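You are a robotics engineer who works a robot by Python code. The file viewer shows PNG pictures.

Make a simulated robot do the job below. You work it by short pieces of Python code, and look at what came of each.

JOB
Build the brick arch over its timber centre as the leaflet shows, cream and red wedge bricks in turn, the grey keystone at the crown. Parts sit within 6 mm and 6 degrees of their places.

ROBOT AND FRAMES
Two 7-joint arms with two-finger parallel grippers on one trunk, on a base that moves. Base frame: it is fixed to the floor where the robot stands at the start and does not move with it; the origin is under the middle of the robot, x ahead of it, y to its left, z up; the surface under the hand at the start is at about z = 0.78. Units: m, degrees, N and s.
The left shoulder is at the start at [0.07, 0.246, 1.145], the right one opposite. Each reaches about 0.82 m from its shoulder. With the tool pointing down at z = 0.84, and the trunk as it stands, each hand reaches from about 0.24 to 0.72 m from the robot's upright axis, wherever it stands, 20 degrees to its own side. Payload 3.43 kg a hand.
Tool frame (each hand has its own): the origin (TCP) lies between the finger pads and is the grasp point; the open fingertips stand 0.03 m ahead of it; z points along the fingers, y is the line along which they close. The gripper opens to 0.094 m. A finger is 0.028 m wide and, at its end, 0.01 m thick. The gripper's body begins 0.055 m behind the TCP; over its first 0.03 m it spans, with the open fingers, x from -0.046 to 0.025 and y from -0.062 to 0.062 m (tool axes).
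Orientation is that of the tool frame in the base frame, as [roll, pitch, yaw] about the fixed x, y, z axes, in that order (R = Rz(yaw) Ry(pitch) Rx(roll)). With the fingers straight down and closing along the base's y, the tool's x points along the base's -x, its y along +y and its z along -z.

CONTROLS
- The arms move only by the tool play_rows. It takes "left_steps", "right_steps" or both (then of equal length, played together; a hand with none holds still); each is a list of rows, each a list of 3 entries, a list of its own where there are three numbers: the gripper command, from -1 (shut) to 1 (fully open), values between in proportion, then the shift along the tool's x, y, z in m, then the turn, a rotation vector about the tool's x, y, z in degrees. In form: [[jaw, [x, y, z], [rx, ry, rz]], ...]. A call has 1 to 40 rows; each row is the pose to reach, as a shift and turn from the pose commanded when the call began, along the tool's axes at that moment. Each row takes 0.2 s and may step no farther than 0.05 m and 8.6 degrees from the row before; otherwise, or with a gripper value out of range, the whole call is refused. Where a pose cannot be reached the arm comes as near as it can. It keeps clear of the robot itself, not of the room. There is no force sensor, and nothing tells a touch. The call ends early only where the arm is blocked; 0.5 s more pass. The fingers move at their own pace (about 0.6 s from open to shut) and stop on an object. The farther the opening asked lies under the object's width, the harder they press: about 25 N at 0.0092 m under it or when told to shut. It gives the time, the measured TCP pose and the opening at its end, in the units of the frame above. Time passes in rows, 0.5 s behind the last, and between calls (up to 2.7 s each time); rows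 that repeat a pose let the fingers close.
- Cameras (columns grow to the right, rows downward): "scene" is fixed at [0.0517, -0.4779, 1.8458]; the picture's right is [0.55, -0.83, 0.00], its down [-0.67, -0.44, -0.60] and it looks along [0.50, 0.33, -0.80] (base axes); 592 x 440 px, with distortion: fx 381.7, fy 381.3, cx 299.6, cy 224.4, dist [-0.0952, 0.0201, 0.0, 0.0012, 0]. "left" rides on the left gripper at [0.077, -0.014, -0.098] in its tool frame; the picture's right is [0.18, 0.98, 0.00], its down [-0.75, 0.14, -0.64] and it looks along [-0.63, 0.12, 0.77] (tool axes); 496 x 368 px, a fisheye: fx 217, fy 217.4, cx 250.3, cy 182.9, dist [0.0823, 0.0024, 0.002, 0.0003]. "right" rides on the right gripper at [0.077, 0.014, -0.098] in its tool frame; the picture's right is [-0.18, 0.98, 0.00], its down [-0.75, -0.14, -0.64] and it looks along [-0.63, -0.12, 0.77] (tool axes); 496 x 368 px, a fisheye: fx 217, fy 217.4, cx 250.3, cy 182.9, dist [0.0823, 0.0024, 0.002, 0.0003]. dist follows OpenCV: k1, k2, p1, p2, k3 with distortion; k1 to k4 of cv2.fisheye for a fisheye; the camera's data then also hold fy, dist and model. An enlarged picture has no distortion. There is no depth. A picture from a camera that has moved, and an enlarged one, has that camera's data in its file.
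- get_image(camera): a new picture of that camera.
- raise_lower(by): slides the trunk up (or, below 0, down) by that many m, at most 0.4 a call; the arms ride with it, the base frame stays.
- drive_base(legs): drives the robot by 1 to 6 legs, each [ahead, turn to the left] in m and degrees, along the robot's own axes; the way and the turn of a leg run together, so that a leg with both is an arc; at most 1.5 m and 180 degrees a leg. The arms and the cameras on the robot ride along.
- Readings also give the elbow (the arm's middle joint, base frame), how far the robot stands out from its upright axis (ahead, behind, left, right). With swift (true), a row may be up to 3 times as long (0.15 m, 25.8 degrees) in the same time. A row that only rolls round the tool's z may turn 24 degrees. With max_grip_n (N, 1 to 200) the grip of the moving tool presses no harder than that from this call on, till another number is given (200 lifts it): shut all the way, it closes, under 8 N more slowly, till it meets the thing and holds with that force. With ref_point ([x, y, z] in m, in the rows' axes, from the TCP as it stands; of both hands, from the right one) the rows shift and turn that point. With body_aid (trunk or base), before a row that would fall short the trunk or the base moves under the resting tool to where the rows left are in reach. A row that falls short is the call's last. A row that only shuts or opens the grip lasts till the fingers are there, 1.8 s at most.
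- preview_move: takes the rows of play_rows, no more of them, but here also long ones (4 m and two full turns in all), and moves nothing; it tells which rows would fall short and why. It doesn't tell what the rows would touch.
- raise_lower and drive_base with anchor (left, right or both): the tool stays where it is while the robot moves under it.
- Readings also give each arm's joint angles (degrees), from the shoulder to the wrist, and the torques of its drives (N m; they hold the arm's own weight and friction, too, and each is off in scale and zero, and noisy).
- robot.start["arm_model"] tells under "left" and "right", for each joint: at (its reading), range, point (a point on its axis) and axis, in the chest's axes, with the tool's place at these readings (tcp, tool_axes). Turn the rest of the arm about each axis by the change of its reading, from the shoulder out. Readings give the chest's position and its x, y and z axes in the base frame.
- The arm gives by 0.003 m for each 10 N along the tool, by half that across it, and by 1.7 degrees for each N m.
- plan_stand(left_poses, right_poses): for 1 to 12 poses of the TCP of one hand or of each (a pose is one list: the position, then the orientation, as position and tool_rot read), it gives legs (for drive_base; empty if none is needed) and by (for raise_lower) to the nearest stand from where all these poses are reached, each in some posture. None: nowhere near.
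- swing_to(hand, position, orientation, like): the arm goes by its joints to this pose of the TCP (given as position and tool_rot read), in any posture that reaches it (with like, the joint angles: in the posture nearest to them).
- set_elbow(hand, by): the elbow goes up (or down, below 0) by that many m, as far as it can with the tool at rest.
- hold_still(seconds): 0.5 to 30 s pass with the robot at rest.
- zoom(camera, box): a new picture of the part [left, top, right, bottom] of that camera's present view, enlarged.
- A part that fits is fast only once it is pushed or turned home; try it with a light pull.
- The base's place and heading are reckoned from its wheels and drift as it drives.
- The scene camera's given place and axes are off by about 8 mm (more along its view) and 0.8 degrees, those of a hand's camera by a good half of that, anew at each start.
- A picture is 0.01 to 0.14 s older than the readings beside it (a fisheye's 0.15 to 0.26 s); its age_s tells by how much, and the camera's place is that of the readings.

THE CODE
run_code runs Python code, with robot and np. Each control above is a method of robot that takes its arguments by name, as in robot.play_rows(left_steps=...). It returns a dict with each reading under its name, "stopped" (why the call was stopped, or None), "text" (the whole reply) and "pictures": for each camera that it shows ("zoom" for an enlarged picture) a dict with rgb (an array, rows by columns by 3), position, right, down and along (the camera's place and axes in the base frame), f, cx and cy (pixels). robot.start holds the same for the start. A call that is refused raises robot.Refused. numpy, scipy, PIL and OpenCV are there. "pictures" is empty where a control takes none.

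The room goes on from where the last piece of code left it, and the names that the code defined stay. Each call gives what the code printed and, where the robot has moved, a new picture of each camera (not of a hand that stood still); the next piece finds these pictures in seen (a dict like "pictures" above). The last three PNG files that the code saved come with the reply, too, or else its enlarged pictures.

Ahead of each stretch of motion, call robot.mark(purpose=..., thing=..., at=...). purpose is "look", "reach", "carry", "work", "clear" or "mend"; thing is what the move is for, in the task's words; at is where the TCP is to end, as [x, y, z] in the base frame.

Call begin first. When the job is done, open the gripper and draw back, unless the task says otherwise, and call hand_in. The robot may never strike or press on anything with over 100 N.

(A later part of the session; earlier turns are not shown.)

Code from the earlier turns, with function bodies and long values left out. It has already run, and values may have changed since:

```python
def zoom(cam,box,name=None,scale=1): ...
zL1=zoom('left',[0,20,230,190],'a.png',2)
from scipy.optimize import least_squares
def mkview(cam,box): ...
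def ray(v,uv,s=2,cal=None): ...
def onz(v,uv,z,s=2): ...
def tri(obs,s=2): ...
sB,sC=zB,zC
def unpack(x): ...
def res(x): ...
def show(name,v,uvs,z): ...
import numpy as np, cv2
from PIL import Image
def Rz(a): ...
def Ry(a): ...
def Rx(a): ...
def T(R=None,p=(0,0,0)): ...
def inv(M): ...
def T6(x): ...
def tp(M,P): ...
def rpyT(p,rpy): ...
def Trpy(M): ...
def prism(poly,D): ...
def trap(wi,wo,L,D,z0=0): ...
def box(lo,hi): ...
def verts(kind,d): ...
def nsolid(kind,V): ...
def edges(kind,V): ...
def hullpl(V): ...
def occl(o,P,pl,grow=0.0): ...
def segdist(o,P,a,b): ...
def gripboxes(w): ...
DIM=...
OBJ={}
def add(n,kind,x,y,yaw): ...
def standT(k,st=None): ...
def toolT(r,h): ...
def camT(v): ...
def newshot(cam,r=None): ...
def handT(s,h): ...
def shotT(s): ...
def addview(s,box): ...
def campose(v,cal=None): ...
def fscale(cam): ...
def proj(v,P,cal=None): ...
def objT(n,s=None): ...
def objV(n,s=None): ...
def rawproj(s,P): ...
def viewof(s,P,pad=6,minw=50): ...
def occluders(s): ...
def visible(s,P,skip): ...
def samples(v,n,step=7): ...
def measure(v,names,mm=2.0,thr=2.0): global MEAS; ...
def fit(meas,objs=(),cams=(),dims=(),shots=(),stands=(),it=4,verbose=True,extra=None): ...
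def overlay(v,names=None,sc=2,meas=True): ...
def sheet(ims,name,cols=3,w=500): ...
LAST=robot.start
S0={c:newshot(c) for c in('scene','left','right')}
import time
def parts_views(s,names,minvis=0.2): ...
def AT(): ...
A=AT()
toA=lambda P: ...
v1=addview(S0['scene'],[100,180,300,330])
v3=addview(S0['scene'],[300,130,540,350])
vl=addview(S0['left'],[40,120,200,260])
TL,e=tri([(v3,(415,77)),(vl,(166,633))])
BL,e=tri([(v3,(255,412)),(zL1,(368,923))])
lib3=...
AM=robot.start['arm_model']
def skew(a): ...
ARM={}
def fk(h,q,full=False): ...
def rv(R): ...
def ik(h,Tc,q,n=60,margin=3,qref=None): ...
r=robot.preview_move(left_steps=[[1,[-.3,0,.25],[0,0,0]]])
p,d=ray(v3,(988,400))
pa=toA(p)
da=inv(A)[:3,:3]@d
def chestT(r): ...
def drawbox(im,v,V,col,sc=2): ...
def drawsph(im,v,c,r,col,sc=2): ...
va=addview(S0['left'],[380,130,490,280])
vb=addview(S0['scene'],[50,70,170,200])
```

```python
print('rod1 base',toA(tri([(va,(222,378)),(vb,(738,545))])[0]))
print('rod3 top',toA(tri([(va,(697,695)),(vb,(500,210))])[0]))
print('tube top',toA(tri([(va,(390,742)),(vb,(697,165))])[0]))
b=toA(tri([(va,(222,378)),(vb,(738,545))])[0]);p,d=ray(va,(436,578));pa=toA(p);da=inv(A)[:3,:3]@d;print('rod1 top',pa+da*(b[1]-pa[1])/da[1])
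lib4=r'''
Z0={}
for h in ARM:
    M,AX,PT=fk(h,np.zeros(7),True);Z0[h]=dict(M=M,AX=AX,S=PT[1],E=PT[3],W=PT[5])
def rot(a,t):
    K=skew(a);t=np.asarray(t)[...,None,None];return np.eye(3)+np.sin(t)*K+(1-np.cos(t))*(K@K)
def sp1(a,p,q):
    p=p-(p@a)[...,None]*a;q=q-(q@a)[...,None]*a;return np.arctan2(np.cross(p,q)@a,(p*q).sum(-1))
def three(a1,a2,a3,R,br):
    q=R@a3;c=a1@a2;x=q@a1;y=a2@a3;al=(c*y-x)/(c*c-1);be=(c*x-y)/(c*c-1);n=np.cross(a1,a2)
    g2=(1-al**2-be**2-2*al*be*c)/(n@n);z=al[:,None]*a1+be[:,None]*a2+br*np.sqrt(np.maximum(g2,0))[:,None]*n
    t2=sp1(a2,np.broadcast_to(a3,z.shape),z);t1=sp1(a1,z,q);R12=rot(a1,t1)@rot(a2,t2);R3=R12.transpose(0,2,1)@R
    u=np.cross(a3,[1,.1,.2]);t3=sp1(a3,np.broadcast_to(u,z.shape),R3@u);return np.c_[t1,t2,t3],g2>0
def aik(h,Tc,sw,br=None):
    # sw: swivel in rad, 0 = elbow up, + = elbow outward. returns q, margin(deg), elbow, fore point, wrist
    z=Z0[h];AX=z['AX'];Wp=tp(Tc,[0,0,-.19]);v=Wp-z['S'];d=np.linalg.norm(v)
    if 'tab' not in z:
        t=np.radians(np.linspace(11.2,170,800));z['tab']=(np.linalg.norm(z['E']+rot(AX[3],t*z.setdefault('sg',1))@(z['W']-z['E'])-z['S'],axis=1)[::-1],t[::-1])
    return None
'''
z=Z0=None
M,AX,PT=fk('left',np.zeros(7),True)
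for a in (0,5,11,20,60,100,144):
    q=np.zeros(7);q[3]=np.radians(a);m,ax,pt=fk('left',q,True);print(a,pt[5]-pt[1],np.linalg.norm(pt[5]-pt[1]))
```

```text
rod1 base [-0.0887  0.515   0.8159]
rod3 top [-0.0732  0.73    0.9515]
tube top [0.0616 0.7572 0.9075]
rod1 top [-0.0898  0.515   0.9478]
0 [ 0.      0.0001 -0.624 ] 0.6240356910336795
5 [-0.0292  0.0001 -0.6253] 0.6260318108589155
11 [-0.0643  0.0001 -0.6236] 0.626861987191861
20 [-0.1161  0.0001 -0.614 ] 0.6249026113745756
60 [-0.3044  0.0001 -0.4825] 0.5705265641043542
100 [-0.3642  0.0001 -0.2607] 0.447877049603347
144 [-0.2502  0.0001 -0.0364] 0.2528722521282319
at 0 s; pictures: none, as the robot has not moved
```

```python
lib4=lib4[:lib4.index('def aik')]+r'''
for h,z in Z0.items():
    t=np.radians(np.linspace(11.2,170,800));z['tab']=(np.linalg.norm(z['E']+rot(z['AX'][3],t)@(z['W']-z['E'])-z['S'],axis=1)[::-1],t[::-1])
def frame2(a,b):
    a=a/np.linalg.norm(a);b=b-(b@a)*a;b/=np.linalg.norm(b);return np.stack([a,b,np.cross(a,b)],1)
def aik(h,Tc,sw,br=1):
    z=Z0[h];AX=z['AX'];Wp=tp(Tc,[0,0,-.19]);v=Wp-z['S'];d=np.linalg.norm(v);sw=np.atleast_1d(sw)
    q4=np.interp(d,*z['tab']);R4=rot(AX[3],q4);w0=z['E']+R4@(z['W']-z['E'])-z['S']
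    Rr=frame2(v,np.array([0,0,1.]))@frame2(w0,z['E']-z['S']).T
    Rs=rot(v/d,sw*(-1 if h=='left' else 1))@Rr;lim=ARM[h]['lim']
    qs=[]
    for b in(1,-1):
        q,ok=three(AX[0],AX[1],AX[2],Rs,b);q[:,0]=(q[:,0]+2.2)%(2*np.pi)-2.2;qs.append((q,np.minimum(q-lim[:3,0],lim[:3,1]-q).min(1)))
    qa=np.where((qs[0][1]>=qs[1][1])[:,None],qs[0][0],qs[1][0])
    Rw=(Rs@R4).transpose(0,2,1)@Tc[:3,:3]@z['M'][:3,:3].T
    qw,ok=three(AX[4],AX[5],AX[6],Rw,1);q2,_=three(AX[4],AX[5],AX[6],Rw,-1)
    qw=np.where((qw[:,1]*br<0)[:,None],qw,q2)
    Q=np.c_[qa,np.full(len(sw),q4),qw];mg=np.degrees(np.minimum(Q-lim[:,0],lim[:,1]-Q).min(1));mg[~ok]=-50
    if d>.626: mg[:]=-50
    E=z['S']+Rs@(z['E']-z['S']);F=z['S']+Rs@(z['E']+R4@(np.array([z['S'][0],z['S'][1],-.3965])-z['E'])-z['S'])
    return Q,mg,E,F,Wp,d
def swivel_of(h,q):
    M,AX,PT=fk(h,q,True);v=PT[5]-PT[1];Fm=frame2(v,np.array([0,0,1.]));e=(PT[3]-PT[1])@Fm
    return np.arctan2(e[2],e[1])*(-1 if h=='left' else 1)
def mkobs(M,V):
    n=len(V)//2;poly=V[:n][:,[0,2]];y0,y1=V[0,1],V[n,1];c=tp(M,V.mean(0))
    return dict(Mi=inv(M),a=poly,e=np.roll(poly,-1,0)-poly,yc=(y0+y1)/2,hy=abs(y1-y0)/2,c=c,r=np.linalg.norm(tp(M,V)-c,axis=1).max())
def sdf(o,P):
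    Q=tp(o['Mi'],P);p=Q[:,None,[0,2]]-o['a'];e=o['e'];t=np.clip((p*e).sum(-1)/(e*e).sum(-1),0,1)
    d=np.linalg.norm(p-t[...,None]*e,axis=-1).min(1);ins=((e[:,0]*p[...,1]-e[:,1]*p[...,0])>=0).all(1);d=np.where(ins,-d,d)
    dy=np.abs(Q[:,1]-o['yc'])-o['hy'];return np.hypot(np.maximum(d,0),np.maximum(dy,0))+np.minimum(np.maximum(d,dy),0)
def partobs(kind,M):
    V=verts(kind,DIM)[:8] if kind=='plate' else verts(kind,DIM)
    return mkobs(M,V)
def fixedobs():
    A=AT();P=A@T(Rz(0))
    O={'table':mkobs(A,box((-.2,-.9,.73),(.342,.3,DIM['ZT']))),'table2':mkobs(A,box((-.305,.285,.73),(.35,1.4,DIM['ZT']))),
       'tray':mkobs(A,box((.02,.345,.78),(.19,.58,.835))),'rods':mkobs(A,box((-.125,.495,.78),(.1,1.,.96))),'gauge':mkobs(A,box((-.125,.39,.78),(-.03,.7,.86))),
       'leaflet':mkobs(A@T(p=(0,-.63,0)),prism([(.12,.78),(.335,.78),(.335,1.14),(.275,1.14),(.12,.88)],.44))}
    return O
def edgepts(V,step=.008):
    n=len(V)//2;P=[]
    for i in range(n):
        for a,b in((i,(i+1)%n),(i+n,(i+1)%n+n),(i,i+n)):
            k=max(2,int(np.linalg.norm(V[a]-V[b])/step)+2);P.append(np.linspace(V[a],V[b],k)[:-1])
    return np.concatenate(P+[V])
_GP={}
def grippts(h,w):
    key=(h,round(w,3))
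    if key not in _GP:
        B=gripboxes(w);g=np.stack(np.meshgrid(np.linspace(-.046,.025,6),np.linspace(-.062,.062,9),[-.055]),-1).reshape(-1,3)
        P=np.concatenate([edgepts(box((-.046,-.062,-.10),(.025,.062,-.055)),.012),g]+[edgepts(b,.012) for b in B[1:]]);sg=-1 if h=='left' else 1
        S=np.array([[.086,sg*.015,-.108,.024],[.06,sg*.01,-.125,.016],[.075,sg*.01,-.14,.015],[0,0,-.125,.048],[0,0,-.155,.045],[0,0,-.19,.048]])
        _GP[key]=(np.r_[P,S[:,:3]],np.r_[np.zeros(len(P)),S[:,3]])
    return _GP[key]
def armpts(E,F,W):
    P=np.stack([E,(E+F)/2,F]+[F+(W-F)*t for t in(.2,.4,.6,.8)],1);return P,np.array([.07,.058,.056,.044,.04,.04,.042])
def clear(P,r,OB,skip=()):
    best=(9,None);c=P.mean(0);R=np.linalg.norm(P-c,axis=1).max()+np.max(r)
    for n,o in OB.items():
        if n in skip or np.linalg.norm(o['c']-c)-R-o['r']>min(best[0],.1): continue
        d=(sdf(o,P)-r).min()
        if d<best[0]: best=(d,n)
    return best
def armclear(E,F,W,Cw,OB):
    P,r=armpts(E,F,np.broadcast_to(W,E.shape));Pw=tp(Cw,P.reshape(-1,3));d=np.full(len(E),.2);c=Pw.mean(0);R=np.linalg.norm(Pw-c,axis=1).max()+.07
    for n,o in OB.items():
        if np.linalg.norm(o['c']-c)-R-o['r']<.05: d=np.minimum(d,(sdf(o,Pw).reshape(len(E),-1)-r).min(1))
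    return d
DA=180/13
def slotT(s):
    P=objT('PL');H=DIM['PH'];zs=H+2*DIM['Hp'];sg=1 if s[1:2]=='L' else -1
    if s[0]=='T': return P@T(p=(sg*DIM['hx'],0,H-DIM.get('hd',.02)))
    if s[0]=='P': return P@T(p=(sg*DIM['bx'],0,H+(int(s[2])-1)*DIM['Hp']))
    if s=='CT': return P@T(p=(0,0,zs-DIM['cs']))
    th=0 if s=='K' else sg*(90-(int(s[2])-.5)*DA)
    return P@T(p=(0,0,zs))@T(Ry(th))@T(p=(0,0,DIM['cR']+.0005))
def topz(kind): return {'wedge':DIM['Lw'],'key':DIM['kL'],'pier':DIM['Hp'],'post':DIM['h'],'centre':DIM['cs']+DIM['cH']}[kind]
def graspT(kind,phi,flip,depth,off=0,quarter=0):
    return T(Rz(90*quarter))@T(p=(off,0,topz(kind)-depth))@T(Ry(phi)@Rz(180*flip)@Ry(180))
def standC(u,w,hd,z=1.145): return AT()@T(Rz(hd),(u,w,z))
'''
open('lib4.py','w').write(lib4);exec(lib4)
for h in ARM:
    q=np.radians(LAST[h+'_joint angles']);sw=swivel_of(h,q);Q,mg,E,F,W,d=aik(h,inv(chestT(LAST))@toolT(LAST,h),sw);print(np.degrees(sw),np.degrees(Q),mg,E,F,d)
    Q,mg,E,F,W,d=aik(h,inv(chestT(LAST))@toolT(LAST,h),np.radians([-30,0,30,60,90,120]));print(np.degrees(Q).round(0),E)
```

```text
1.963605496172151 [[164.122    2.6187  -2.4692 100.584   18.8589 -74.7742  18.7472]] [5.878] [[0.1774 0.2608 0.2702]] [[0.2863 0.2659 0.2488]] 0.4456471562815843
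[[ 159.  -23.  -22.  101.   54.  -82.   -3.]
 [ 164.    1.   -4.  101.   21.  -75.   17.]
 [ 162.   25.   15.  101.   -7.  -82.   42.]
 [ 148.   47.   40.  101.  -24. -101.   66.]
 [ 111.   58.   88.  101.  -29. -130.   91.]
 [  73.   49.  137.  101.   -6.  180.  135.]] [[ 0.1947  0.1445  0.2426]
 [ 0.1778  0.2533  0.2703]
 [ 0.1804  0.3633  0.2426]
 [ 0.2016  0.4452  0.1668]
 [ 0.2357  0.4769  0.0633]
 [ 0.2738  0.4499 -0.0402]]
5.161218043290695 [[144.9884  -1.0392  10.1741  75.3876  18.6366 -82.8959  34.5556]] [21.9608] [[ 0.2598 -0.2359  0.2204]] [[ 0.3691 -0.2178  0.2115]] 0.5307129614867575
[[ 144.  -24.  -17.   75.   56.  -88.   16.]
 [ 145.   -4.    6.   75.   24.  -83.   31.]
 [ 139.   14.   30.   75.   -4.  -88.   51.]
 [ 125.   28.   58.   75.  -24. -104.   70.]
 [ 103.   33.   92.   75.  -36. -127.   89.]
 [  82.   27.  126.   75.  -29. -167.  119.]] [[ 0.2521 -0.138   0.1995]
 [ 0.2576 -0.2211  0.221 ]
 [ 0.2742 -0.3026  0.1995]
 [ 0.2975 -0.3609  0.1406]
 [ 0.3212 -0.3802  0.0602]
 [ 0.3389 -0.3553 -0.0202]]
at 0 s; pictures: none, as the robot has not moved
```

```python
lib5=r'''
def world_at(jobs,k):
    OB=fixedobs();placed={j[0]:j[1] for j in jobs[:k]}
    for n,o in OBJ.items():
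        if o.get('gone') or o['mode']=='held': continue
        OB[n]=partobs(o['kind'],slotT(placed[n]) if (n in placed and o['mode']=='table') else objT(n))
    return OB
SW=np.radians(np.arange(-20,61,10))
def poseeval(h,Tw,Cw,OB,sw=SW):
    Q,mg,E,F,W,d=aik(h,inv(Cw)@Tw,sw)
    if d>.626: return -1-(d-.626)*10,None
    ac=armclear(E,F,W,Cw,OB);sc=np.minimum(np.minimum(mg/25,ac/.04),min(1,(.626-d)/.04))-.1*np.abs(sw-.15)
    i=sc.argmax();return sc[i],dict(q=np.degrees(Q[i]).round(0),sw=np.degrees(sw[i]).round(),mg=mg[i].round(),ac=ac[i].round(3),d=round(d,3))
def options(kind):
    if kind=='post': return [(p,f,.03,0,qt,s) for p in(-45,-30,-15,0,15,30,45) for f in(0,1) for qt in(0,1) for s in(0,1,2,3)]
    if kind=='pier': return [(p,f,.018,0,0,s) for p in(-30,-15,0,15,30) for f in(0,1) for s in(0,2)]
    if kind=='centre': return [(p,f,.035,0,0,s) for p in(-30,-15,0,15,30) for f in(0,1) for s in(0,2)]
    return [(p,f,dp,.008*np.sin(np.radians(p))*2,0,s) for p in(-40,-30,-15,0,15,30,40) for f in(0,1) for dp in(.028,) for s in(0,2)]
def jobcands(jobs,k):
    n,slot,h=jobs[k][:3];kind=OBJ[n]['kind'];OB=world_at(jobs,k);OB2={a:b for a,b in OB.items() if a!=n};out=[];cache={}
    wd={'post':.04,'centre':.044}.get(kind,.0555)+.018;P,r=grippts(h,wd)
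    for o in options(kind):
        G=graspT(kind,*o[:5]);Tp=objT(n)@G;Tq=slotT(slot)@T(Rz(90*o[5]))@G
        if o[:5] not in cache: cache[o[:5]]=clear(tp(Tp,P),r,OB)
        c1=cache[o[:5]]
        if c1[0]<.003: continue
        c2=clear(tp(Tq,P),r,OB2)
        if c2[0]<.003: continue
        out.append((o,Tp,Tq,c1,c2))
    return OB,OB2,out
def jobeval(jc,h,Cw,top=1):
    OB,OB2,c=jc;res=[];cache={}
    for o,Tp,Tq,c1,c2 in c:
        if o[:5] not in cache: cache[o[:5]]=poseeval(h,Tp,Cw,OB)
        s1,i1=cache[o[:5]]
        if i1 is None: res.append((s1,o,None,None));continue
        s2,i2=poseeval(h,Tq,Cw,OB2)
        if i2 is None: res.append((s2,o,i1,None));continue
        ang=np.degrees(np.linalg.norm(rv(Tp[:3,:3].T@Tq[:3,:3])));dq=abs(i1['q'][6]-i2['q'][6])
        res.append((min(s1,s2)-.002*max(dq,ang)-.002*abs(o[0]),o,i1,i2,round(ang),c1,c2))
    res.sort(key=lambda x:-x[0]);return res[:top]
'''
open('lib5.py','w').write(lib5);exec(lib5)
JOBS=[('T1','TL','left'),('T2','TR','right'),('P1','PL1','left'),('P3','PR1','right'),('P2','PL2','left'),('P4','PR2','right'),('CT','CT','right'),
('C1','WL1','left'),('C4','WR1','right'),('R6','WL2','left'),('R5','WR2','right'),('C2','WL3','left'),('C3','WR3','right'),('R1','WL4','left'),('R4','WR4','right'),
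('C5','WL5','right'),('C6','WR5','right'),('R2','WL6','left'),('R3','WR6','right'),('K','K','right')]
t0=time.time();JC=[jobcands(JOBS,k) for k in range(len(JOBS))];print(time.time()-t0,[len(j[2]) for j in JC])
print(' '*28,' '.join('%5s'%j[0] for j in JOBS))
for st in [(-.45,-.2,0,1.145),(-.40,-.2,0,1.145),(-.36,-.2,0,1.145),(-.40,-.15,0,1.145),(-.36,-.15,0,1.145),(-.36,-.15,0,1.25),(-.36,-.2,0,1.25),(-.40,-.2,10,1.2),(-.40,-.25,10,1.2),(-.36,-.1,-10,1.2)]:
    Cw=standC(*st);print('%28s'%str(st),' '.join('%5.2f'%(jobeval(JC[k],JOBS[k][2],Cw)[0][0] if JC[k][2] else -9) for k in range(len(JOBS))))
print(time.time()-t0)
```

```text
2.597142219543457 [101, 85, 0, 16, 16, 10, 20, 16, 16, 26, 17, 10, 11, 21, 26, 26, 26, 19, 13, 28]
                                T1    T2    P1    P3    P2    P4    CT    C1    C4    R6    R5    C2    C3    R1    R4    C5    C6    R2    R3     K
     (-0.45, -0.2, 0, 1.145) -0.11  0.70 -9.00  0.68  0.51 -1.96  0.41  0.51  0.83  0.51 -0.15 -0.28  0.76  0.57  0.75 -1.32  0.70  0.40  0.51  0.73
      (-0.4, -0.2, 0, 1.145)  0.74  0.69 -9.00  0.74  0.69 -1.52  0.47  0.63  0.80  0.85  0.12 -0.29  0.56  0.37  0.67 -1.05  0.67  0.12  0.41  0.73
     (-0.36, -0.2, 0, 1.145)  0.58  0.69 -9.00  0.73  0.58 -1.17  0.24  0.75  0.71  0.83  0.16 -0.24  0.31  0.13  0.65 -1.02  0.42 -0.13  0.22  0.72
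     (-0.4, -0.15, 0, 1.145)  0.73  0.72 -9.00  0.75  0.58 -1.30  0.61  0.73  0.80  0.84  0.49 -0.47  0.60  0.21  0.65 -0.50  0.69  0.41  0.15  0.76
    (-0.36, -0.15, 0, 1.145)  0.75  0.72 -9.00  0.72  0.45 -0.13  0.70  0.78  0.71  0.83  0.15 -0.55  0.32 -0.06  0.63 -0.40  0.68  0.28 -0.03  0.77
     (-0.36, -0.15, 0, 1.25)  0.74  0.71 -9.00  0.71  0.62 -1.25  0.66  0.82  0.83  0.86  0.35 -0.61  0.36  0.40  0.65 -0.28  0.72 -0.07  0.27  0.80
      (-0.36, -0.2, 0, 1.25)  0.74  0.68 -9.00  0.70  0.79 -1.46  0.47  0.83  0.83  0.86 -0.03 -0.36  0.37  0.47  0.67 -0.78  0.61 -0.16  0.46  0.71
       (-0.4, -0.2, 10, 1.2) -0.21  0.72 -9.00  0.73  0.24 -1.22  0.56  0.56  0.80  0.49  0.33 -0.56  0.32  0.66  0.65 -0.34  0.69  0.64  0.27  0.79
      (-0.4, -0.25, 10, 1.2) -1.16  0.70 -9.00  0.71  0.35 -1.46  0.15  0.40  0.80  0.25  0.22 -0.33  0.40  0.75  0.67 -1.10  0.50  0.45  0.56  0.72
     (-0.36, -0.1, -10, 1.2)  0.75  0.69 -9.00  0.74  0.19 -1.31  0.62  0.83  0.83  0.83  0.28 -0.53  0.63 -0.13  0.67 -0.37  0.73  0.03  0.17  0.78
16.40186882019043
at 0 s; pictures: none, as the robot has not moved
```

```python
import os; print(os.cpu_count())
def gripboxes(w):
    B=[box((-.046,-.062,-.13),(.025,.062,-.054))]
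    for s in(-1,1):
        for y0,y1,z0,z1,x in((w/2,w/2+.010,0.005,.03,.0142),(w/2,w/2+.015,-.042,.012,.015),(w/2,w/2+.016,-.08,-.04,.016)):
            B.append(box((-x,min(s*y0,s*y1),z0),(x,max(s*y0,s*y1),z1)))
    return B
_GP.clear()
def options(kind):
    if kind=='post': return [(p,f,.03,0,qt,s) for p in(-45,-30,0,30,45) for f in(0,1) for qt in(0,1) for s in(0,1,2,3)]
    if kind=='pier': return [(p,f,.01,0,0,s) for p in(-45,-30,-15,0,15,30,45) for f in(0,1) for s in(0,2)]
    if kind=='centre': return [(p,f,.035,0,0,s) for p in(-30,-15,0,15,30) for f in(0,1) for s in(0,2)]
    return [(p,f,dp,.008*np.sin(np.radians(p))*2,0,s) for p in(-45,-30,-15,0,15,30,45) for f in(0,1) for dp in(.025,) for s in(0,2)]
SW=np.radians(np.arange(-20,81,10))
def variant(pairs):
    J=[list(j) for j in JOBS];return J
def cands_for(n,slot,h,before):
    J=[j for j in before]+[(n,slot,h)];return jobcands(J,len(J)-1)
base=JOBS[:7]
ST={'P1L':jobcands(JOBS,2),'P4L':cands_for('P4','PL2','left',JOBS[:4]),'P2R':cands_for('P2','PR2','right',JOBS[:4]+[('P4','PL2')]),'P4R':jobcands(JOBS,5),'P4LR':jobcands(JOBS,5),
 'C2>L1 L':cands_for('C2','WL1','left',base),
 'C1>L3 L':cands_for('C1','WL3','left',base+[('C2','WL1'),('C4','WR1'),('R6','WL2'),('R5','WR2')]),
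 'C2>L3 L':jobcands(JOBS,11),'C2>L3 R':jobcands(JOBS,11),'C5>L3 L':cands_for('C5','WL3','left',JOBS[:11]),'C5>L5 R':jobcands(JOBS,15),'C5>L5 L':jobcands(JOBS,15),'R5>R2 R':jobcands(JOBS,10),'R5>L2 L':cands_for('R5','WL2','left',JOBS[:9])}
HH={'P1L':'left','P4L':'left','P2R':'right','P4R':'right','P4LR':'left'}
print(' '*28,' '.join('%7s'%j for j in ST));t0=time.time()
for st in [(u,w,hd,1.2) for u in(-.40,) for w in(-.2,-.1,0) for hd in(-35,-20,0,15,30)]:
    Cw=standC(*st);print('%28s'%str(st),' '.join('%7.2f'%(jobeval(jc,HH.get(k,'left' if k[-1]=='L' else 'right'),Cw)[0][0] if jc[2] else -9) for k,jc in ST.items()))
print(time.time()-t0)
```

```text
2
                                 P1L     P4L     P2R     P4R    P4LR C2>L1 L C1>L3 L C2>L3 L C2>L3 R C5>L3 L C5>L5 R C5>L5 L R5>R2 R R5>L2 L
      (-0.4, -0.2, -35, 1.2)    0.57    0.38   -3.00   -2.52    0.51    0.65    0.48    0.37   -3.35    0.38   -1.71    0.12   -1.79    0.76
      (-0.4, -0.2, -20, 1.2)    0.65    0.61   -2.54   -2.00    0.66    0.67    0.79    0.39   -3.12   -0.46   -1.37   -0.44   -1.32    0.83
        (-0.4, -0.2, 0, 1.2)    0.82    0.45   -1.80   -1.21    0.34   -0.19    0.84   -0.24   -2.63   -1.11   -0.83   -1.11   -0.00    0.57
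       (-0.4, -0.2, 15, 1.2)    0.47   -1.35   -1.19    0.67   -1.35   -0.59    0.62   -0.70   -2.15   -1.02    0.11   -1.02    0.18    0.01
       (-0.4, -0.2, 30, 1.2)   -1.38   -1.94    0.27    0.28   -1.94   -1.09   -0.41   -1.09   -1.58   -1.05    0.31   -1.05    0.06   -0.68
      (-0.4, -0.1, -35, 1.2)    0.12    0.11   -2.53   -2.18    0.75    0.65    0.64    0.08   -2.55   -0.53   -1.05   -0.51   -1.37    0.78
      (-0.4, -0.1, -20, 1.2)    0.27    0.11   -2.02   -1.62    0.72    0.20    0.78   -0.02   -2.27   -1.21   -0.92   -1.21   -0.52    0.81
        (-0.4, -0.1, 0, 1.2)    0.79   -1.10   -1.24    0.17   -1.10   -0.79    0.83   -0.81   -1.74   -1.65    0.16   -1.65    0.55    0.70
       (-0.4, -0.1, 15, 1.2)    0.57   -1.71    0.33    0.33   -1.71   -1.28    0.59   -1.28   -1.23   -1.84    0.58   -1.84    0.36   -0.07
       (-0.4, -0.1, 30, 1.2)   -1.32   -2.26   -0.10   -0.13   -2.26   -1.69   -0.25   -1.69   -0.11   -1.90    0.50   -1.90    0.27   -1.09
         (-0.4, 0, -35, 1.2)   -0.18   -0.31   -2.17   -1.97    0.77    0.32    0.56   -0.21   -1.79   -1.71   -0.79   -1.71   -1.08    0.80
         (-0.4, 0, -20, 1.2)    0.12   -0.08   -1.62   -1.37    0.33   -0.51    0.63   -0.77   -1.47   -2.18   -0.04   -2.18    0.23    0.78
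           (-0.4, 0, 0, 1.2)    0.76   -1.60    0.17    0.58   -1.60   -1.56    0.81   -1.56   -1.15   -2.61    0.58   -2.61    0.60    0.73
          (-0.4, 0, 15, 1.2)    0.28   -2.18    0.08    0.10   -2.18   -2.01    0.34   -2.01   -0.13   -2.79    0.71   -2.79    0.76   -0.21
          (-0.4, 0, 30, 1.2)   -1.40   -2.69   -0.22   -0.10   -2.69   -2.38   -1.10   -2.38    0.51   -2.84    0.61   -2.84    0.66   -1.37
10.43472933769226
at 0 s; pictures: none, as the robot has not moved
```

```python
PX=[('T1','TL','left'),('T2','TR','right'),('P1','PL1','left'),('P3','PR1','right'),('P2','PL2','left'),('P4','PR2','left'),('CT','CT','right'),
('C2','WL1','left'),('C4','WR1','right'),('R6','WL2','left'),('R5','WR2','right'),('C1','WL3','left'),('C3','WR3','right'),('R1','WL4','left'),('R4','WR4','right'),
('C5','WL5','right'),('C6','WR5','right'),('R2','WL6','left'),('R3','WR6','right'),('K','K','right')]
PY=list(PX);PY[9]=('R5','WL2','left');PY[10]=('R4','WR2','right');PY[13]=('R6','WL4','left');PY[14]=('R3','WR4','right');PY[17]=('R1','WL6','left');PY[18]=('R2','WR6','right')
JCS={}
for Pl in(PX,PY):
    for k,j in enumerate(Pl):
        if j not in JCS: JCS[j]=jobcands(Pl,k)
TAB={}
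GRID=[(u,w,hd,z) for u in(-.42,-.38) for w in(-.22,-.17,-.12) for hd in(-25,-15,-5,5,15,25) for z in(1.145,1.24)]
t0=time.time()
def work(lim):
    t0=time.time()
    for st in GRID:
        if st in TAB: continue
        Cw=standC(*st);TAB[st]={j:jobeval(jc,j[2],Cw)[0][0] for j,jc in JCS.items()}
        if time.time()-t0>lim: break
    print(len(TAB),len(GRID),time.time()-t0)
work(100)
```

```text
54 72 101.9724850654602
at 0 s; pictures: none, as the robot has not moved
```

```python
work(100)
R_=[]
for nm,Pl in(('X',PX),('Y',PY)):
    for a in TAB:
        for b in TAB:
            if a[:2]!=b[:2]: continue
            for m in range(7,17):
                sc=np.array([TAB[a if k<m else b][j] for k,j in enumerate(Pl)])
                R_.append((sc.min()+.3*sc.mean(),nm,a,b,m,sc))
R_.sort(key=lambda x:-x[0]);seen_=set()
print(' '*62,' '.join('%4s'%j[1] for j in PX))
for r in R_:
    if r[1:4] in seen_: continue
    seen_.add(r[1:4]);print('%62s'%str(r[1:5]),' '.join('%4.2f'%x for x in r[5]))
    if len(seen_)>14: break
```

```text
72 72 38.74306535720825
                                                                 TL   TR  PL1  PR1  PL2  PR2   CT  WL1  WR1  WL2  WR2  WL3  WR3  WL4  WR4  WL5  WR5  WL6  WR6    K
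('Y', (-0.38, -0.12, -15, 1.24), (-0.38, -0.12, 15, 1.145), 15) 0.75 0.66 0.46 0.60 0.40 0.61 0.33 0.17 0.78 0.81 0.77 0.81 0.76 0.77 0.63 0.39 0.66 0.42 0.32 0.81
('Y', (-0.38, -0.12, -15, 1.24), (-0.38, -0.12, 25, 1.145), 15) 0.75 0.66 0.46 0.60 0.40 0.61 0.33 0.17 0.78 0.81 0.77 0.81 0.76 0.77 0.63 0.28 0.63 0.63 0.17 0.76
 ('Y', (-0.38, -0.12, -15, 1.24), (-0.38, -0.12, 5, 1.24), 15) 0.75 0.66 0.46 0.60 0.40 0.61 0.33 0.17 0.78 0.81 0.77 0.81 0.76 0.77 0.63 0.27 0.70 0.17 0.17 0.83
  ('X', (-0.38, -0.12, -15, 1.24), (-0.38, -0.12, 5, 1.24), 8) 0.75 0.66 0.46 0.60 0.40 0.61 0.33 0.17 0.83 0.86 0.55 0.84 0.41 0.36 0.64 0.27 0.70 0.38 0.15 0.83
('Y', (-0.38, -0.12, -15, 1.145), (-0.38, -0.12, 15, 1.145), 15) 0.72 0.68 0.11 0.72 0.38 0.77 0.44 0.12 0.83 0.76 0.75 0.73 0.76 0.44 0.31 0.39 0.66 0.42 0.32 0.81
('Y', (-0.38, -0.12, -15, 1.145), (-0.38, -0.12, 25, 1.145), 15) 0.72 0.68 0.11 0.72 0.38 0.77 0.44 0.12 0.83 0.76 0.75 0.73 0.76 0.44 0.31 0.28 0.63 0.63 0.17 0.76
 ('X', (-0.38, -0.12, -15, 1.145), (-0.38, -0.12, 5, 1.24), 8) 0.72 0.68 0.11 0.72 0.38 0.77 0.44 0.12 0.83 0.86 0.55 0.84 0.41 0.36 0.64 0.27 0.70 0.38 0.15 0.83
('Y', (-0.38, -0.12, -15, 1.145), (-0.38, -0.12, 5, 1.24), 13) 0.72 0.68 0.11 0.72 0.38 0.77 0.44 0.12 0.83 0.76 0.75 0.73 0.76 0.71 0.14 0.27 0.70 0.17 0.17 0.83
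('Y', (-0.38, -0.12, -15, 1.24), (-0.38, -0.12, 25, 1.24), 15) 0.75 0.66 0.46 0.60 0.40 0.61 0.33 0.17 0.78 0.81 0.77 0.81 0.76 0.77 0.63 0.54 0.54 0.85 0.07 0.82
('Y', (-0.38, -0.22, -5, 1.145), (-0.38, -0.22, 25, 1.24), 15) 0.67 0.66 0.69 0.70 0.64 0.77 0.11 0.36 0.81 0.62 0.72 0.74 0.65 0.52 0.55 0.38 0.67 0.84 0.06 0.86
('Y', (-0.42, -0.22, -5, 1.145), (-0.42, -0.22, 25, 1.24), 15) 0.73 0.65 0.81 0.64 0.82 0.65 0.05 0.29 0.81 0.40 0.75 0.65 0.76 0.48 0.71 0.49 0.69 0.90 0.26 0.85
('Y', (-0.38, -0.12, -15, 1.145), (-0.38, -0.12, 25, 1.24), 15) 0.72 0.68 0.11 0.72 0.38 0.77 0.44 0.12 0.83 0.76 0.75 0.73 0.76 0.44 0.31 0.54 0.54 0.85 0.07 0.82
('Y', (-0.42, -0.22, -5, 1.145), (-0.42, -0.22, 25, 1.145), 15) 0.73 0.65 0.81 0.64 0.82 0.65 0.05 0.29 0.81 0.40 0.75 0.65 0.76 0.48 0.71 0.12 0.66 0.80 0.41 0.83
('Y', (-0.38, -0.17, -15, 1.145), (-0.38, -0.17, 25, 1.145), 15) 0.72 0.65 0.28 0.54 0.45 0.71 0.05 0.39 0.81 0.78 0.75 0.74 0.76 0.43 0.52 0.06 0.64 0.74 0.39 0.81
('Y', (-0.38, -0.17, -15, 1.145), (-0.38, -0.17, 15, 1.145), 15) 0.72 0.65 0.28 0.54 0.45 0.71 0.05 0.39 0.81 0.78 0.75 0.74 0.76 0.43 0.52 0.17 0.66 0.48 0.33 0.84
at 0 s; pictures: none, as the robot has not moved
```

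```python
PZ=list(PY);PZ[7]=('C1','WL1','left');PZ[11]=('C2','WL3','left')
for k in(7,11): JCS[PZ[k]]=jobcands(PZ,k)
JCS[('P4','PR2','right')]=jobcands(JOBS,5)
cols=PY+[PZ[7],PZ[11]]+[PX[k] for k in(9,10,13,14,17,18)]
print(' '*26,' '.join('%5s'%j[0] for j in cols));print(' '*26,' '.join('%5s'%j[1] for j in cols))
for u,w in((-.40,-.18),(-.41,-.14)):
  for z in(1.145,1.23):
    for hd in(-25,-17,-10,0,10,20,30):
        Cw=standC(u,w,hd,z);print('%26s'%str((u,w,hd,z)),' '.join('%5.2f'%jobeval(JCS[j],j[2],Cw)[0][0] for j in cols))
```

```text
T1    T2    P1    P3    P2    P4    CT    C2    C4    R5    R4    C1    C3    R6    R3    C5    C6    R1    R2     K    C1    C2    R6    R5    R1    R4    R2    R3
                              TL    TR   PL1   PR1   PL2   PR2    CT   WL1   WR1   WL2   WR2   WL3   WR3   WL4   WR4   WL5   WR5   WL6   WR6     K   WL1   WL3   WL2   WR2   WL4   WR4   WL6   WR6
 (-0.4, -0.18, -25, 1.145)  0.71  0.31  0.34 -0.31  0.51  0.68 -0.54  0.69  0.75  0.64  0.75  0.52  0.76  0.31  0.29 -1.48  0.69 -0.04  0.13 -0.41  0.82  0.14  0.64 -1.27 -0.04  0.76 -0.70 -0.08
 (-0.4, -0.18, -17, 1.145)  0.74  0.62  0.42  0.21  0.57  0.70 -0.15  0.58  0.80  0.78  0.73  0.74  0.77  0.41  0.57 -1.28  0.72 -0.15  0.32  0.33  0.83  0.13  0.79 -1.04 -0.05  0.76 -0.61  0.26
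 (-0.4, -0.18, -10, 1.145)  0.63  0.66  0.56  0.64  0.64  0.73  0.16  0.21  0.81  0.64  0.75  0.77  0.76  0.65  0.58 -1.08  0.71 -0.21  0.48  0.65  0.73 -0.03  0.79 -0.38  0.05  0.75 -0.30  0.30
   (-0.4, -0.18, 0, 1.145)  0.74  0.71  0.81  0.74  0.61  0.53  0.55 -0.25  0.80  0.41  0.73  0.76  0.50  0.59  0.31 -0.69  0.67 -0.14  0.58  0.73  0.70 -0.31  0.85  0.28  0.29  0.65  0.25  0.30
  (-0.4, -0.18, 10, 1.145)  0.27  0.74  0.82  0.73  0.54 -1.07  0.46 -0.45  0.69  0.04  0.40  0.72  0.24  0.25  0.03 -0.05  0.66  0.21  0.41  0.80  0.54 -0.60  0.82  0.14  0.54  0.62  0.57  0.06
  (-0.4, -0.18, 20, 1.145) -1.20  0.76  0.34  0.61 -1.12 -1.48  0.21 -0.97  0.43 -0.30  0.12  0.41  0.01 -0.49 -0.31  0.17  0.65  0.75  0.36  0.84  0.33 -1.03 -0.37 -0.14  0.72  0.60  0.76 -0.30
  (-0.4, -0.18, 30, 1.145) -1.64  0.73 -1.23  0.29 -1.54 -1.87 -0.01 -1.08  0.26 -0.81 -0.08 -0.17 -0.45 -1.42 -0.56  0.10  0.63  0.81  0.36  0.81 -0.30 -1.08 -1.42 -0.29  0.85  0.38  0.85 -0.56
  (-0.4, -0.18, -25, 1.23)  0.75  0.12  0.64 -0.60  0.69  0.67 -0.61  0.65  0.75  0.83  0.73  0.82  0.72  0.56  0.06 -1.30  0.67  0.17 -0.18 -1.21  0.83  0.42  0.83 -1.46  0.33  0.74 -0.28 -0.14
  (-0.4, -0.18, -17, 1.23)  0.73  0.51  0.73 -0.02  0.69  0.77 -0.23  0.54  0.80  0.84  0.75  0.81  0.74  0.72  0.32 -1.09  0.72  0.17  0.04  0.01  0.83  0.15  0.84 -1.19  0.36  0.78 -0.21  0.09
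  (-0.4, -0.18, -10, 1.23)  0.74  0.65  0.81  0.50  0.66  0.63  0.10  0.15  0.81  0.83  0.74  0.83  0.76  0.80  0.56 -1.22  0.74  0.14  0.19  0.64  0.83 -0.03  0.85 -0.66  0.42  0.77 -0.13  0.33
    (-0.4, -0.18, 0, 1.23)  0.64  0.68  0.82  0.72  0.78 -0.05  0.54 -0.45  0.83  0.63  0.77  0.86  0.63  0.70  0.59 -0.55  0.73  0.20  0.46  0.74  0.75 -0.44  0.86  0.09  0.57  0.70  0.30  0.54
   (-0.4, -0.18, 10, 1.23) -0.28  0.72  0.81  0.73 -0.01 -1.29  0.68 -0.54  0.83  0.29  0.74  0.83  0.27  0.37  0.28  0.01  0.69  0.55  0.32  0.82  0.63 -0.68  0.32  0.45  0.61  0.65  0.73  0.26
   (-0.4, -0.18, 20, 1.23) -1.40  0.76 -1.02  0.75 -1.34 -1.69  0.60 -1.31  0.79 -0.20  0.59  0.44  0.07 -1.21 -0.09  0.50  0.67  0.73  0.16  0.85  0.19 -1.31 -1.21  0.21  0.87  0.57  0.82 -0.04
   (-0.4, -0.18, 30, 1.23) -1.82  0.76 -1.44  0.62 -1.75 -2.07  0.23 -1.28  0.80 -1.00  0.39 -0.59 -0.15 -1.63 -0.26  0.57  0.64  0.90  0.20  0.83 -1.03 -1.28 -1.63  0.02  0.86  0.19  0.79 -0.14
(-0.41, -0.14, -25, 1.145)  0.72  0.52  0.21 -0.13  0.56  0.70 -0.25  0.65  0.74  0.57  0.76  0.52  0.77  0.31  0.58 -1.27  0.71 -0.19  0.38 -1.01  0.83  0.20  0.76 -1.17 -0.18  0.78 -0.45  0.10
(-0.41, -0.14, -17, 1.145)  0.75  0.65  0.34  0.42  0.43  0.77  0.14  0.30  0.78  0.74  0.75  0.74  0.77  0.50  0.64 -1.05  0.75 -0.31  0.56  0.51  0.81 -0.07  0.81 -0.61 -0.11  0.77 -0.39  0.22
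(-0.41, -0.14, -10, 1.145)  0.57  0.68  0.50  0.68  0.42  0.63  0.46 -0.12  0.83  0.60  0.75  0.74  0.76  0.50  0.46 -0.93  0.72 -0.19  0.64  0.76  0.78 -0.17  0.81 -0.08  0.00  0.75 -0.20  0.47
  (-0.41, -0.14, 0, 1.145)  0.73  0.72  0.80  0.76  0.52 -0.05  0.63 -0.51  0.83  0.34  0.74  0.81  0.63  0.51  0.15 -0.27  0.69 -0.17  0.50  0.77  0.72 -0.50  0.85  0.48  0.24  0.65  0.50  0.17
 (-0.41, -0.14, 10, 1.145)  0.31  0.76  0.80  0.73  0.13 -1.30  0.45 -0.79  0.79 -0.07  0.49  0.73  0.33  0.25 -0.15  0.29  0.67  0.49  0.53  0.83  0.56 -0.95  0.73  0.25  0.50  0.62  0.71 -0.13
 (-0.41, -0.14, 20, 1.145) -1.19  0.73  0.17  0.49 -1.29 -1.71  0.23 -1.12  0.56 -0.52  0.24  0.31 -0.10 -1.05 -0.67  0.43  0.66  0.68  0.43  0.83  0.27 -1.12 -1.05  0.00  0.64  0.60  0.85 -0.51
 (-0.41, -0.14, 30, 1.145) -1.63  0.76 -1.30  0.16 -1.70 -2.09  0.07 -1.40  0.41 -1.05  0.07 -0.28 -0.31 -1.49 -0.77  0.37  0.59  0.84  0.32  0.78 -0.39 -1.40 -1.49 -0.15  0.83  0.09  0.74 -0.75
 (-0.41, -0.14, -25, 1.23)  0.75  0.33  0.53 -0.40  0.54  0.78 -0.33  0.62  0.68  0.83  0.75  0.78  0.75  0.63  0.34 -1.08  0.69  0.08  0.11 -1.21  0.83  0.18  0.83 -1.36  0.21  0.76 -0.30  0.11
 (-0.41, -0.14, -17, 1.23)  0.66  0.62  0.65  0.20  0.50  0.64  0.05  0.22  0.78  0.82  0.76  0.81  0.75  0.81  0.62 -1.25  0.73  0.15  0.32  0.05  0.83 -0.02  0.83 -1.08  0.26  0.79 -0.24  0.41
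 (-0.41, -0.14, -10, 1.23)  0.74  0.66  0.79  0.64  0.60  0.42  0.38 -0.23  0.78  0.83  0.78  0.83  0.76  0.76  0.71 -0.76  0.77  0.08  0.47  0.72  0.83 -0.31  0.85 -0.31  0.33  0.79 -0.05  0.60
   (-0.41, -0.14, 0, 1.23)  0.72  0.70  0.82  0.72  0.61 -1.11  0.60 -0.47  0.83  0.56  0.77  0.86  0.74  0.55  0.45 -0.19  0.72  0.27  0.52  0.80  0.78 -0.59  0.86  0.37  0.46  0.70  0.53  0.41
  (-0.41, -0.14, 10, 1.23) -0.24  0.74  0.64  0.79 -1.09 -1.52  0.73 -1.14  0.83  0.15  0.74  0.75  0.44  0.20  0.20  0.35  0.70  0.53  0.32  0.85  0.61 -1.17  0.20  0.59  0.62  0.64  0.53  0.21
  (-0.41, -0.14, 20, 1.23) -1.39  0.76 -1.08  0.76 -1.51 -1.92  0.52 -1.31  0.80 -0.47  0.69  0.29  0.17 -1.27 -0.17  0.56  0.67  0.82  0.16  0.83  0.19 -1.31 -1.27  0.37  0.85  0.40  0.74 -0.05
  (-0.41, -0.14, 30, 1.23) -1.81  0.75 -1.51  0.47 -1.90 -2.29  0.26 -1.59  0.70 -1.18  0.51 -1.09 -0.02 -1.70 -0.41  0.54  0.66  0.88  0.11  0.83 -1.09 -1.59 -1.70  0.27  0.85  0.01  0.66 -0.29
at 0 s; pictures: none, as the robot has not moved
```

```python
P=objT('PL')
vh=viewof(S0['left'],tp(P,box((.1,-.025,0),(.15,.025,.03))),pad=3,minw=36)
vp=viewof(S0['scene'],tp(objT('T2'),box((-.02,-.02,.10),(.02,.02,.14))),pad=3,minw=40)
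vq=viewof(S0['right'],tp(objT('T2'),box((-.02,-.02,.11),(.02,.02,.14))),pad=3,minw=30)
def up(v,sc=2): return cv2.resize(v['rgb'],None,fx=sc,fy=sc,interpolation=cv2.INTER_CUBIC)
def poly(im,v,Pw,col,sc=2,closed=True):
    uv=((proj(v,Pw)+.5)*sc-.5)*16;cv2.polylines(im,[uv.astype(np.int32)],closed,col,1,cv2.LINE_AA,4)
im=up(vh)
for dz,col in((0,(0,255,0)),(.02,(255,0,0)),(.025,(0,0,255))):
    poly(im,vh,tp(P,verts('plate',DIM)[16:20]-[0,0,dz]),col)
Image.fromarray(im).save('a.png')
t=np.linspace(0,2*np.pi,30);ims=[]
for v in(vp,vq):
    im=up(v)
    for z in(0,.016): poly(im,v,tp(objT('T2'),np.c_[.006*np.cos(t),.006*np.sin(t),np.full(30,DIM['h']+z)]),(0,255,0))
    ims.append(im)
sheet(ims,'b.png',2,900)
```

```text
at 0 s; pictures: a.png, b.png
```

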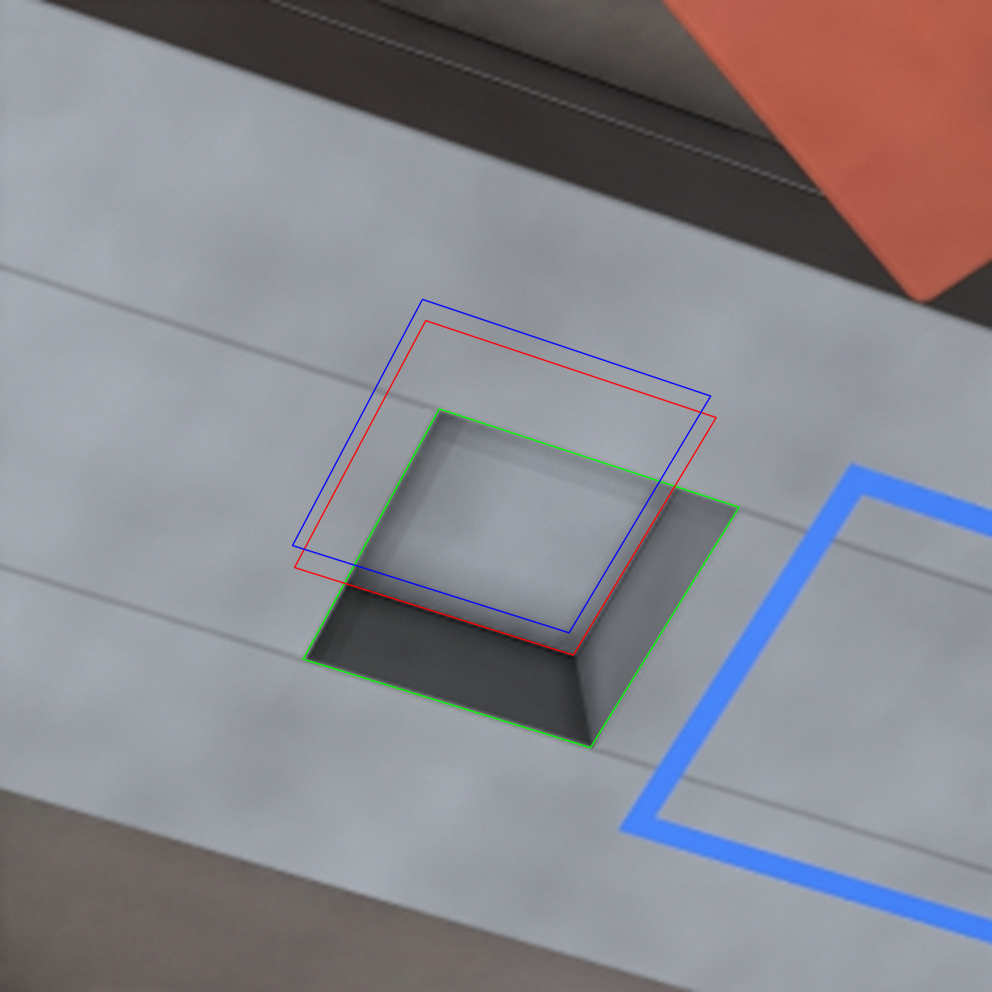

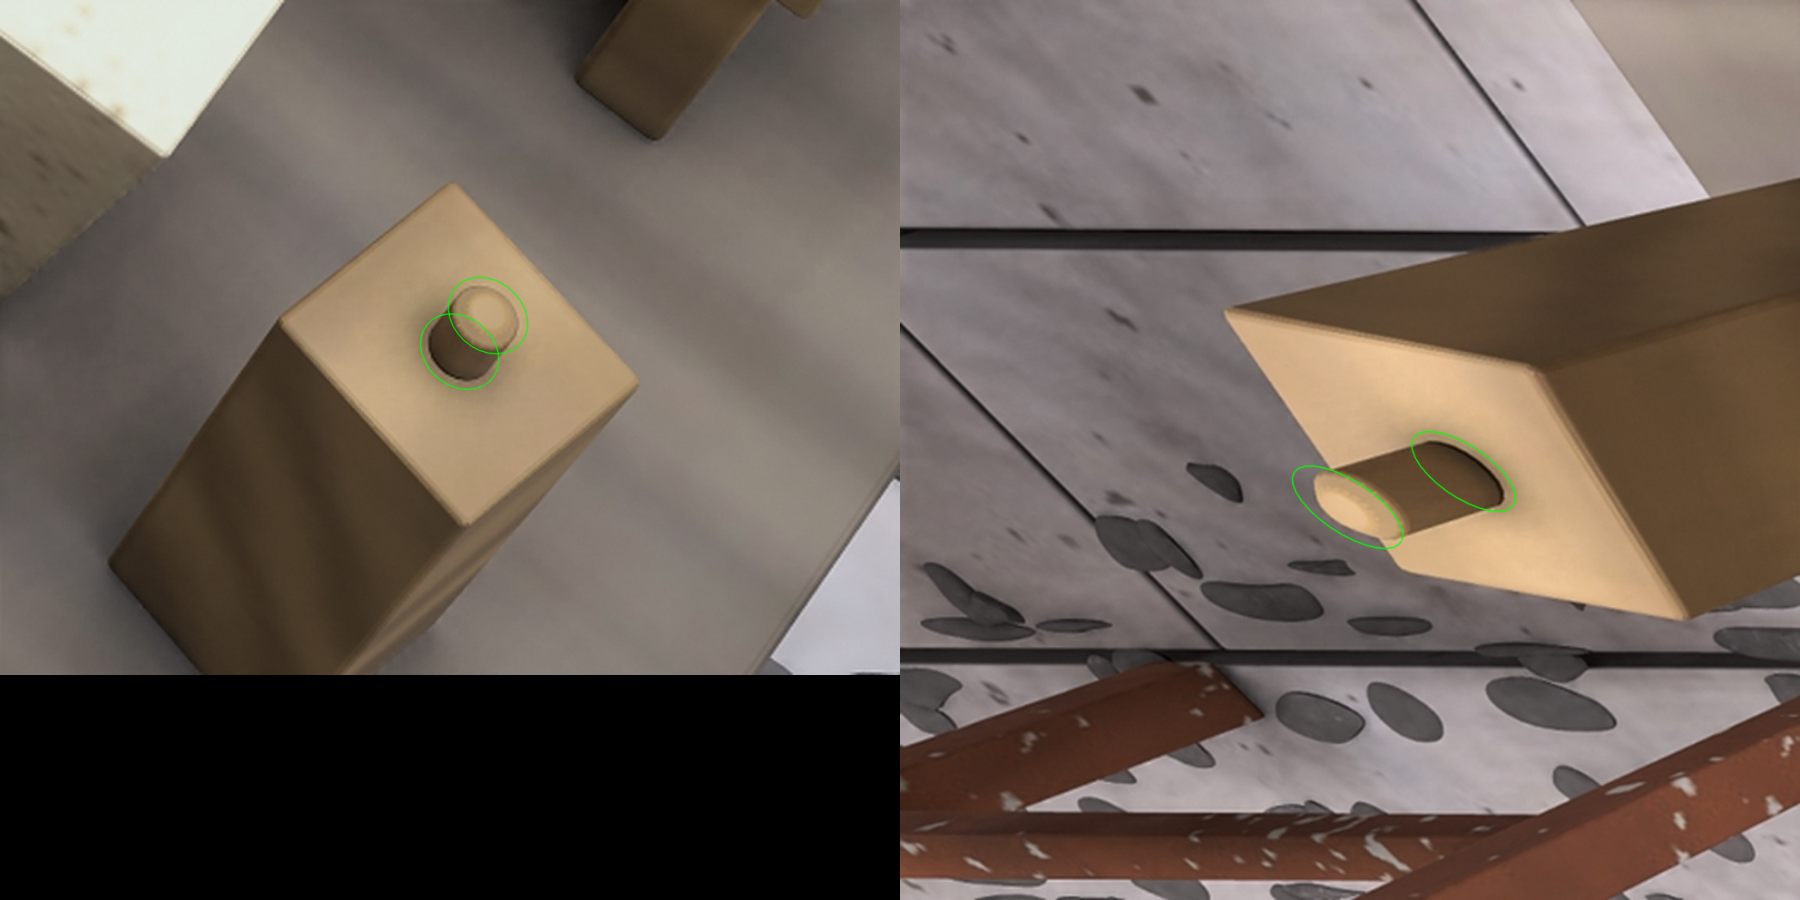

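```python
DIM['hd']=.02
def legT(a,t):
    t=np.radians(t)
    return T(Rz(np.degrees(t)),(a*np.sinc(t/np.pi),a*(1-np.cos(t))/t if abs(t)>1e-9 else 0,0))
goal=standC(-.405,-.18,-5,0);gh=np.degrees(np.arctan2(goal[1,0],goal[0,0]))
def legs_of(x): return [[.05,x[0]],[x[1],0],[.08,gh-x[0]]]
def endp(x):
    M=np.eye(4)
    for l in legs_of(x): M=M@legT(*l)
    return M
x=least_squares(lambda x:(endp(x)-goal)[:2,3],[40,.15]).x;LEGS=[[round(float(a),3),round(float(b),1)] for a,b in legs_of(x)];print(LEGS,goal[:2,3],gh)
OB=world_at([],0);M=np.eye(4)
for l in LEGS:
    for f in(.33,.66,1):
        B=M@legT(l[0]*f,l[1]*f);print(toA(B[:3,3])[:2],[clear(tp(B@toolT(LAST,h),grippts(h,.094)[0]),grippts(h,.094)[1],OB) for h in('left','right')],toA(tp(B,[.25,.11,0]))[:2],toA(tp(B,[.25,-.11,0]))[:2])
    M=M@legT(*l)
```

```text
[[0.05, 45.0], [0.153, 0.0], [0.08, -60.7]] [0.2271 0.1461] -15.733822555193369
[-0.5853 -0.3607] [(np.float64(0.2045423608613517), 'R1'), (np.float64(0.17677190943528676), 'leaflet')] [-0.4073 -0.1535] [-0.3123 -0.3519]
[-0.5715 -0.3517] [(np.float64(0.3129185654355859), 'table2'), (np.float64(0.17799453956757982), 'K')] [-0.4526 -0.1059] [-0.3099 -0.2733]
[-0.5602 -0.3391] [(np.float64(0.33938976757300277), 'table2'), (np.float64(0.17959585785362447), 'R1')] [-0.5103 -0.0706] [-0.3285 -0.1944]
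[-0.5318 -0.2974] [(np.float64(0.3194628258128697), 'table2'), (np.float64(0.17959585785362447), 'R1')] [-0.4819 -0.0288] [-0.3001 -0.1527]
[-0.5033 -0.2557] [(np.float64(0.30663669059561516), 'table2'), (np.float64(0.1809932441982643), 'R1')] [-0.4535  0.0129] [-0.2717 -0.111 ]
[-0.474  -0.2127] [(np.float64(0.2990618681757611), 'table2'), (np.float64(0.19442202758551444), 'R1')] [-0.4242  0.0559] [-0.2424 -0.068 ]
[-0.4557 -0.1939] [(np.float64(0.20394661803049463), 'rods'), (np.float64(0.16394752696733628), 'K')] [-0.3169  0.0414] [-0.1885 -0.1373]
[-0.432  -0.1825] [(np.float64(0.2043510441552509), 'R1'), (np.float64(0.14967173714786736), 'K')] [-0.221 -0.009] [-0.1616 -0.2209]
[-0.4051 -0.18  ] [(np.float64(0.1932603540771622), 'R5'), (np.float64(0.0513250286633934), 'leaflet')] [-0.1465 -0.092 ] [-0.1656 -0.3112]
at 0 s; pictures: none, as the robot has not moved
```

```python
LOG=[]
def lst(a): return [round(float(x),4) for x in a]
def after(r,quiet=False):
    global LAST
    LAST=r;LOG.append({k:v for k,v in r.items() if k!='pictures'})
    if not quiet: print(r['text'])
    return r
robot.mark(purpose='reach',thing='timber posts',at=lst(tp(objT('T1'),[0,0,.09])))
r=after(robot.drive_base(legs=LEGS))
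```

```text
clock: 6.5
left_position: [0.7792, 0.2736, 1.1005]
left_tool_rot: [-180.0, -0.1, 164.2]
left_width: 0.0942
left_joint angles: [164.2, 2.6, -2.4, 100.7, 18.8, -74.6, 18.8]
left_joint torques: [12.13, -0.13, 0.69, -5.85, 0.13, 0.01, 0.06]
left_elbow: [0.4779, 0.3473, 1.4137]
right_position: [0.7432, -0.1855, 1.0875]
right_tool_rot: [-180.0, 0.0, 164.2]
right_width: 0.094
right_joint angles: [144.9, -1.0, 10.1, 75.4, 18.5, -82.8, 34.5]
right_joint torques: [13.25, 0.53, 0.74, -11.26, 0.14, 0.04, 0.07]
right_elbow: [0.4195, -0.1536, 1.3646]
trunk travel left (down, up): [-0.725, 0.115]
robot x, y, heading: [0.2321, 0.1435, -15.7]
stands out: [0.638, 0.272, 0.335, 0.309]
chest position: [0.234, 0.1438, 1.1461]
chest axes: [[0.9622, -0.2722, -0.0003], [0.2722, 0.9622, 0.0002], [0.0002, -0.0003, 1.0]]
at 7 s; pictures: scene, right, left
```

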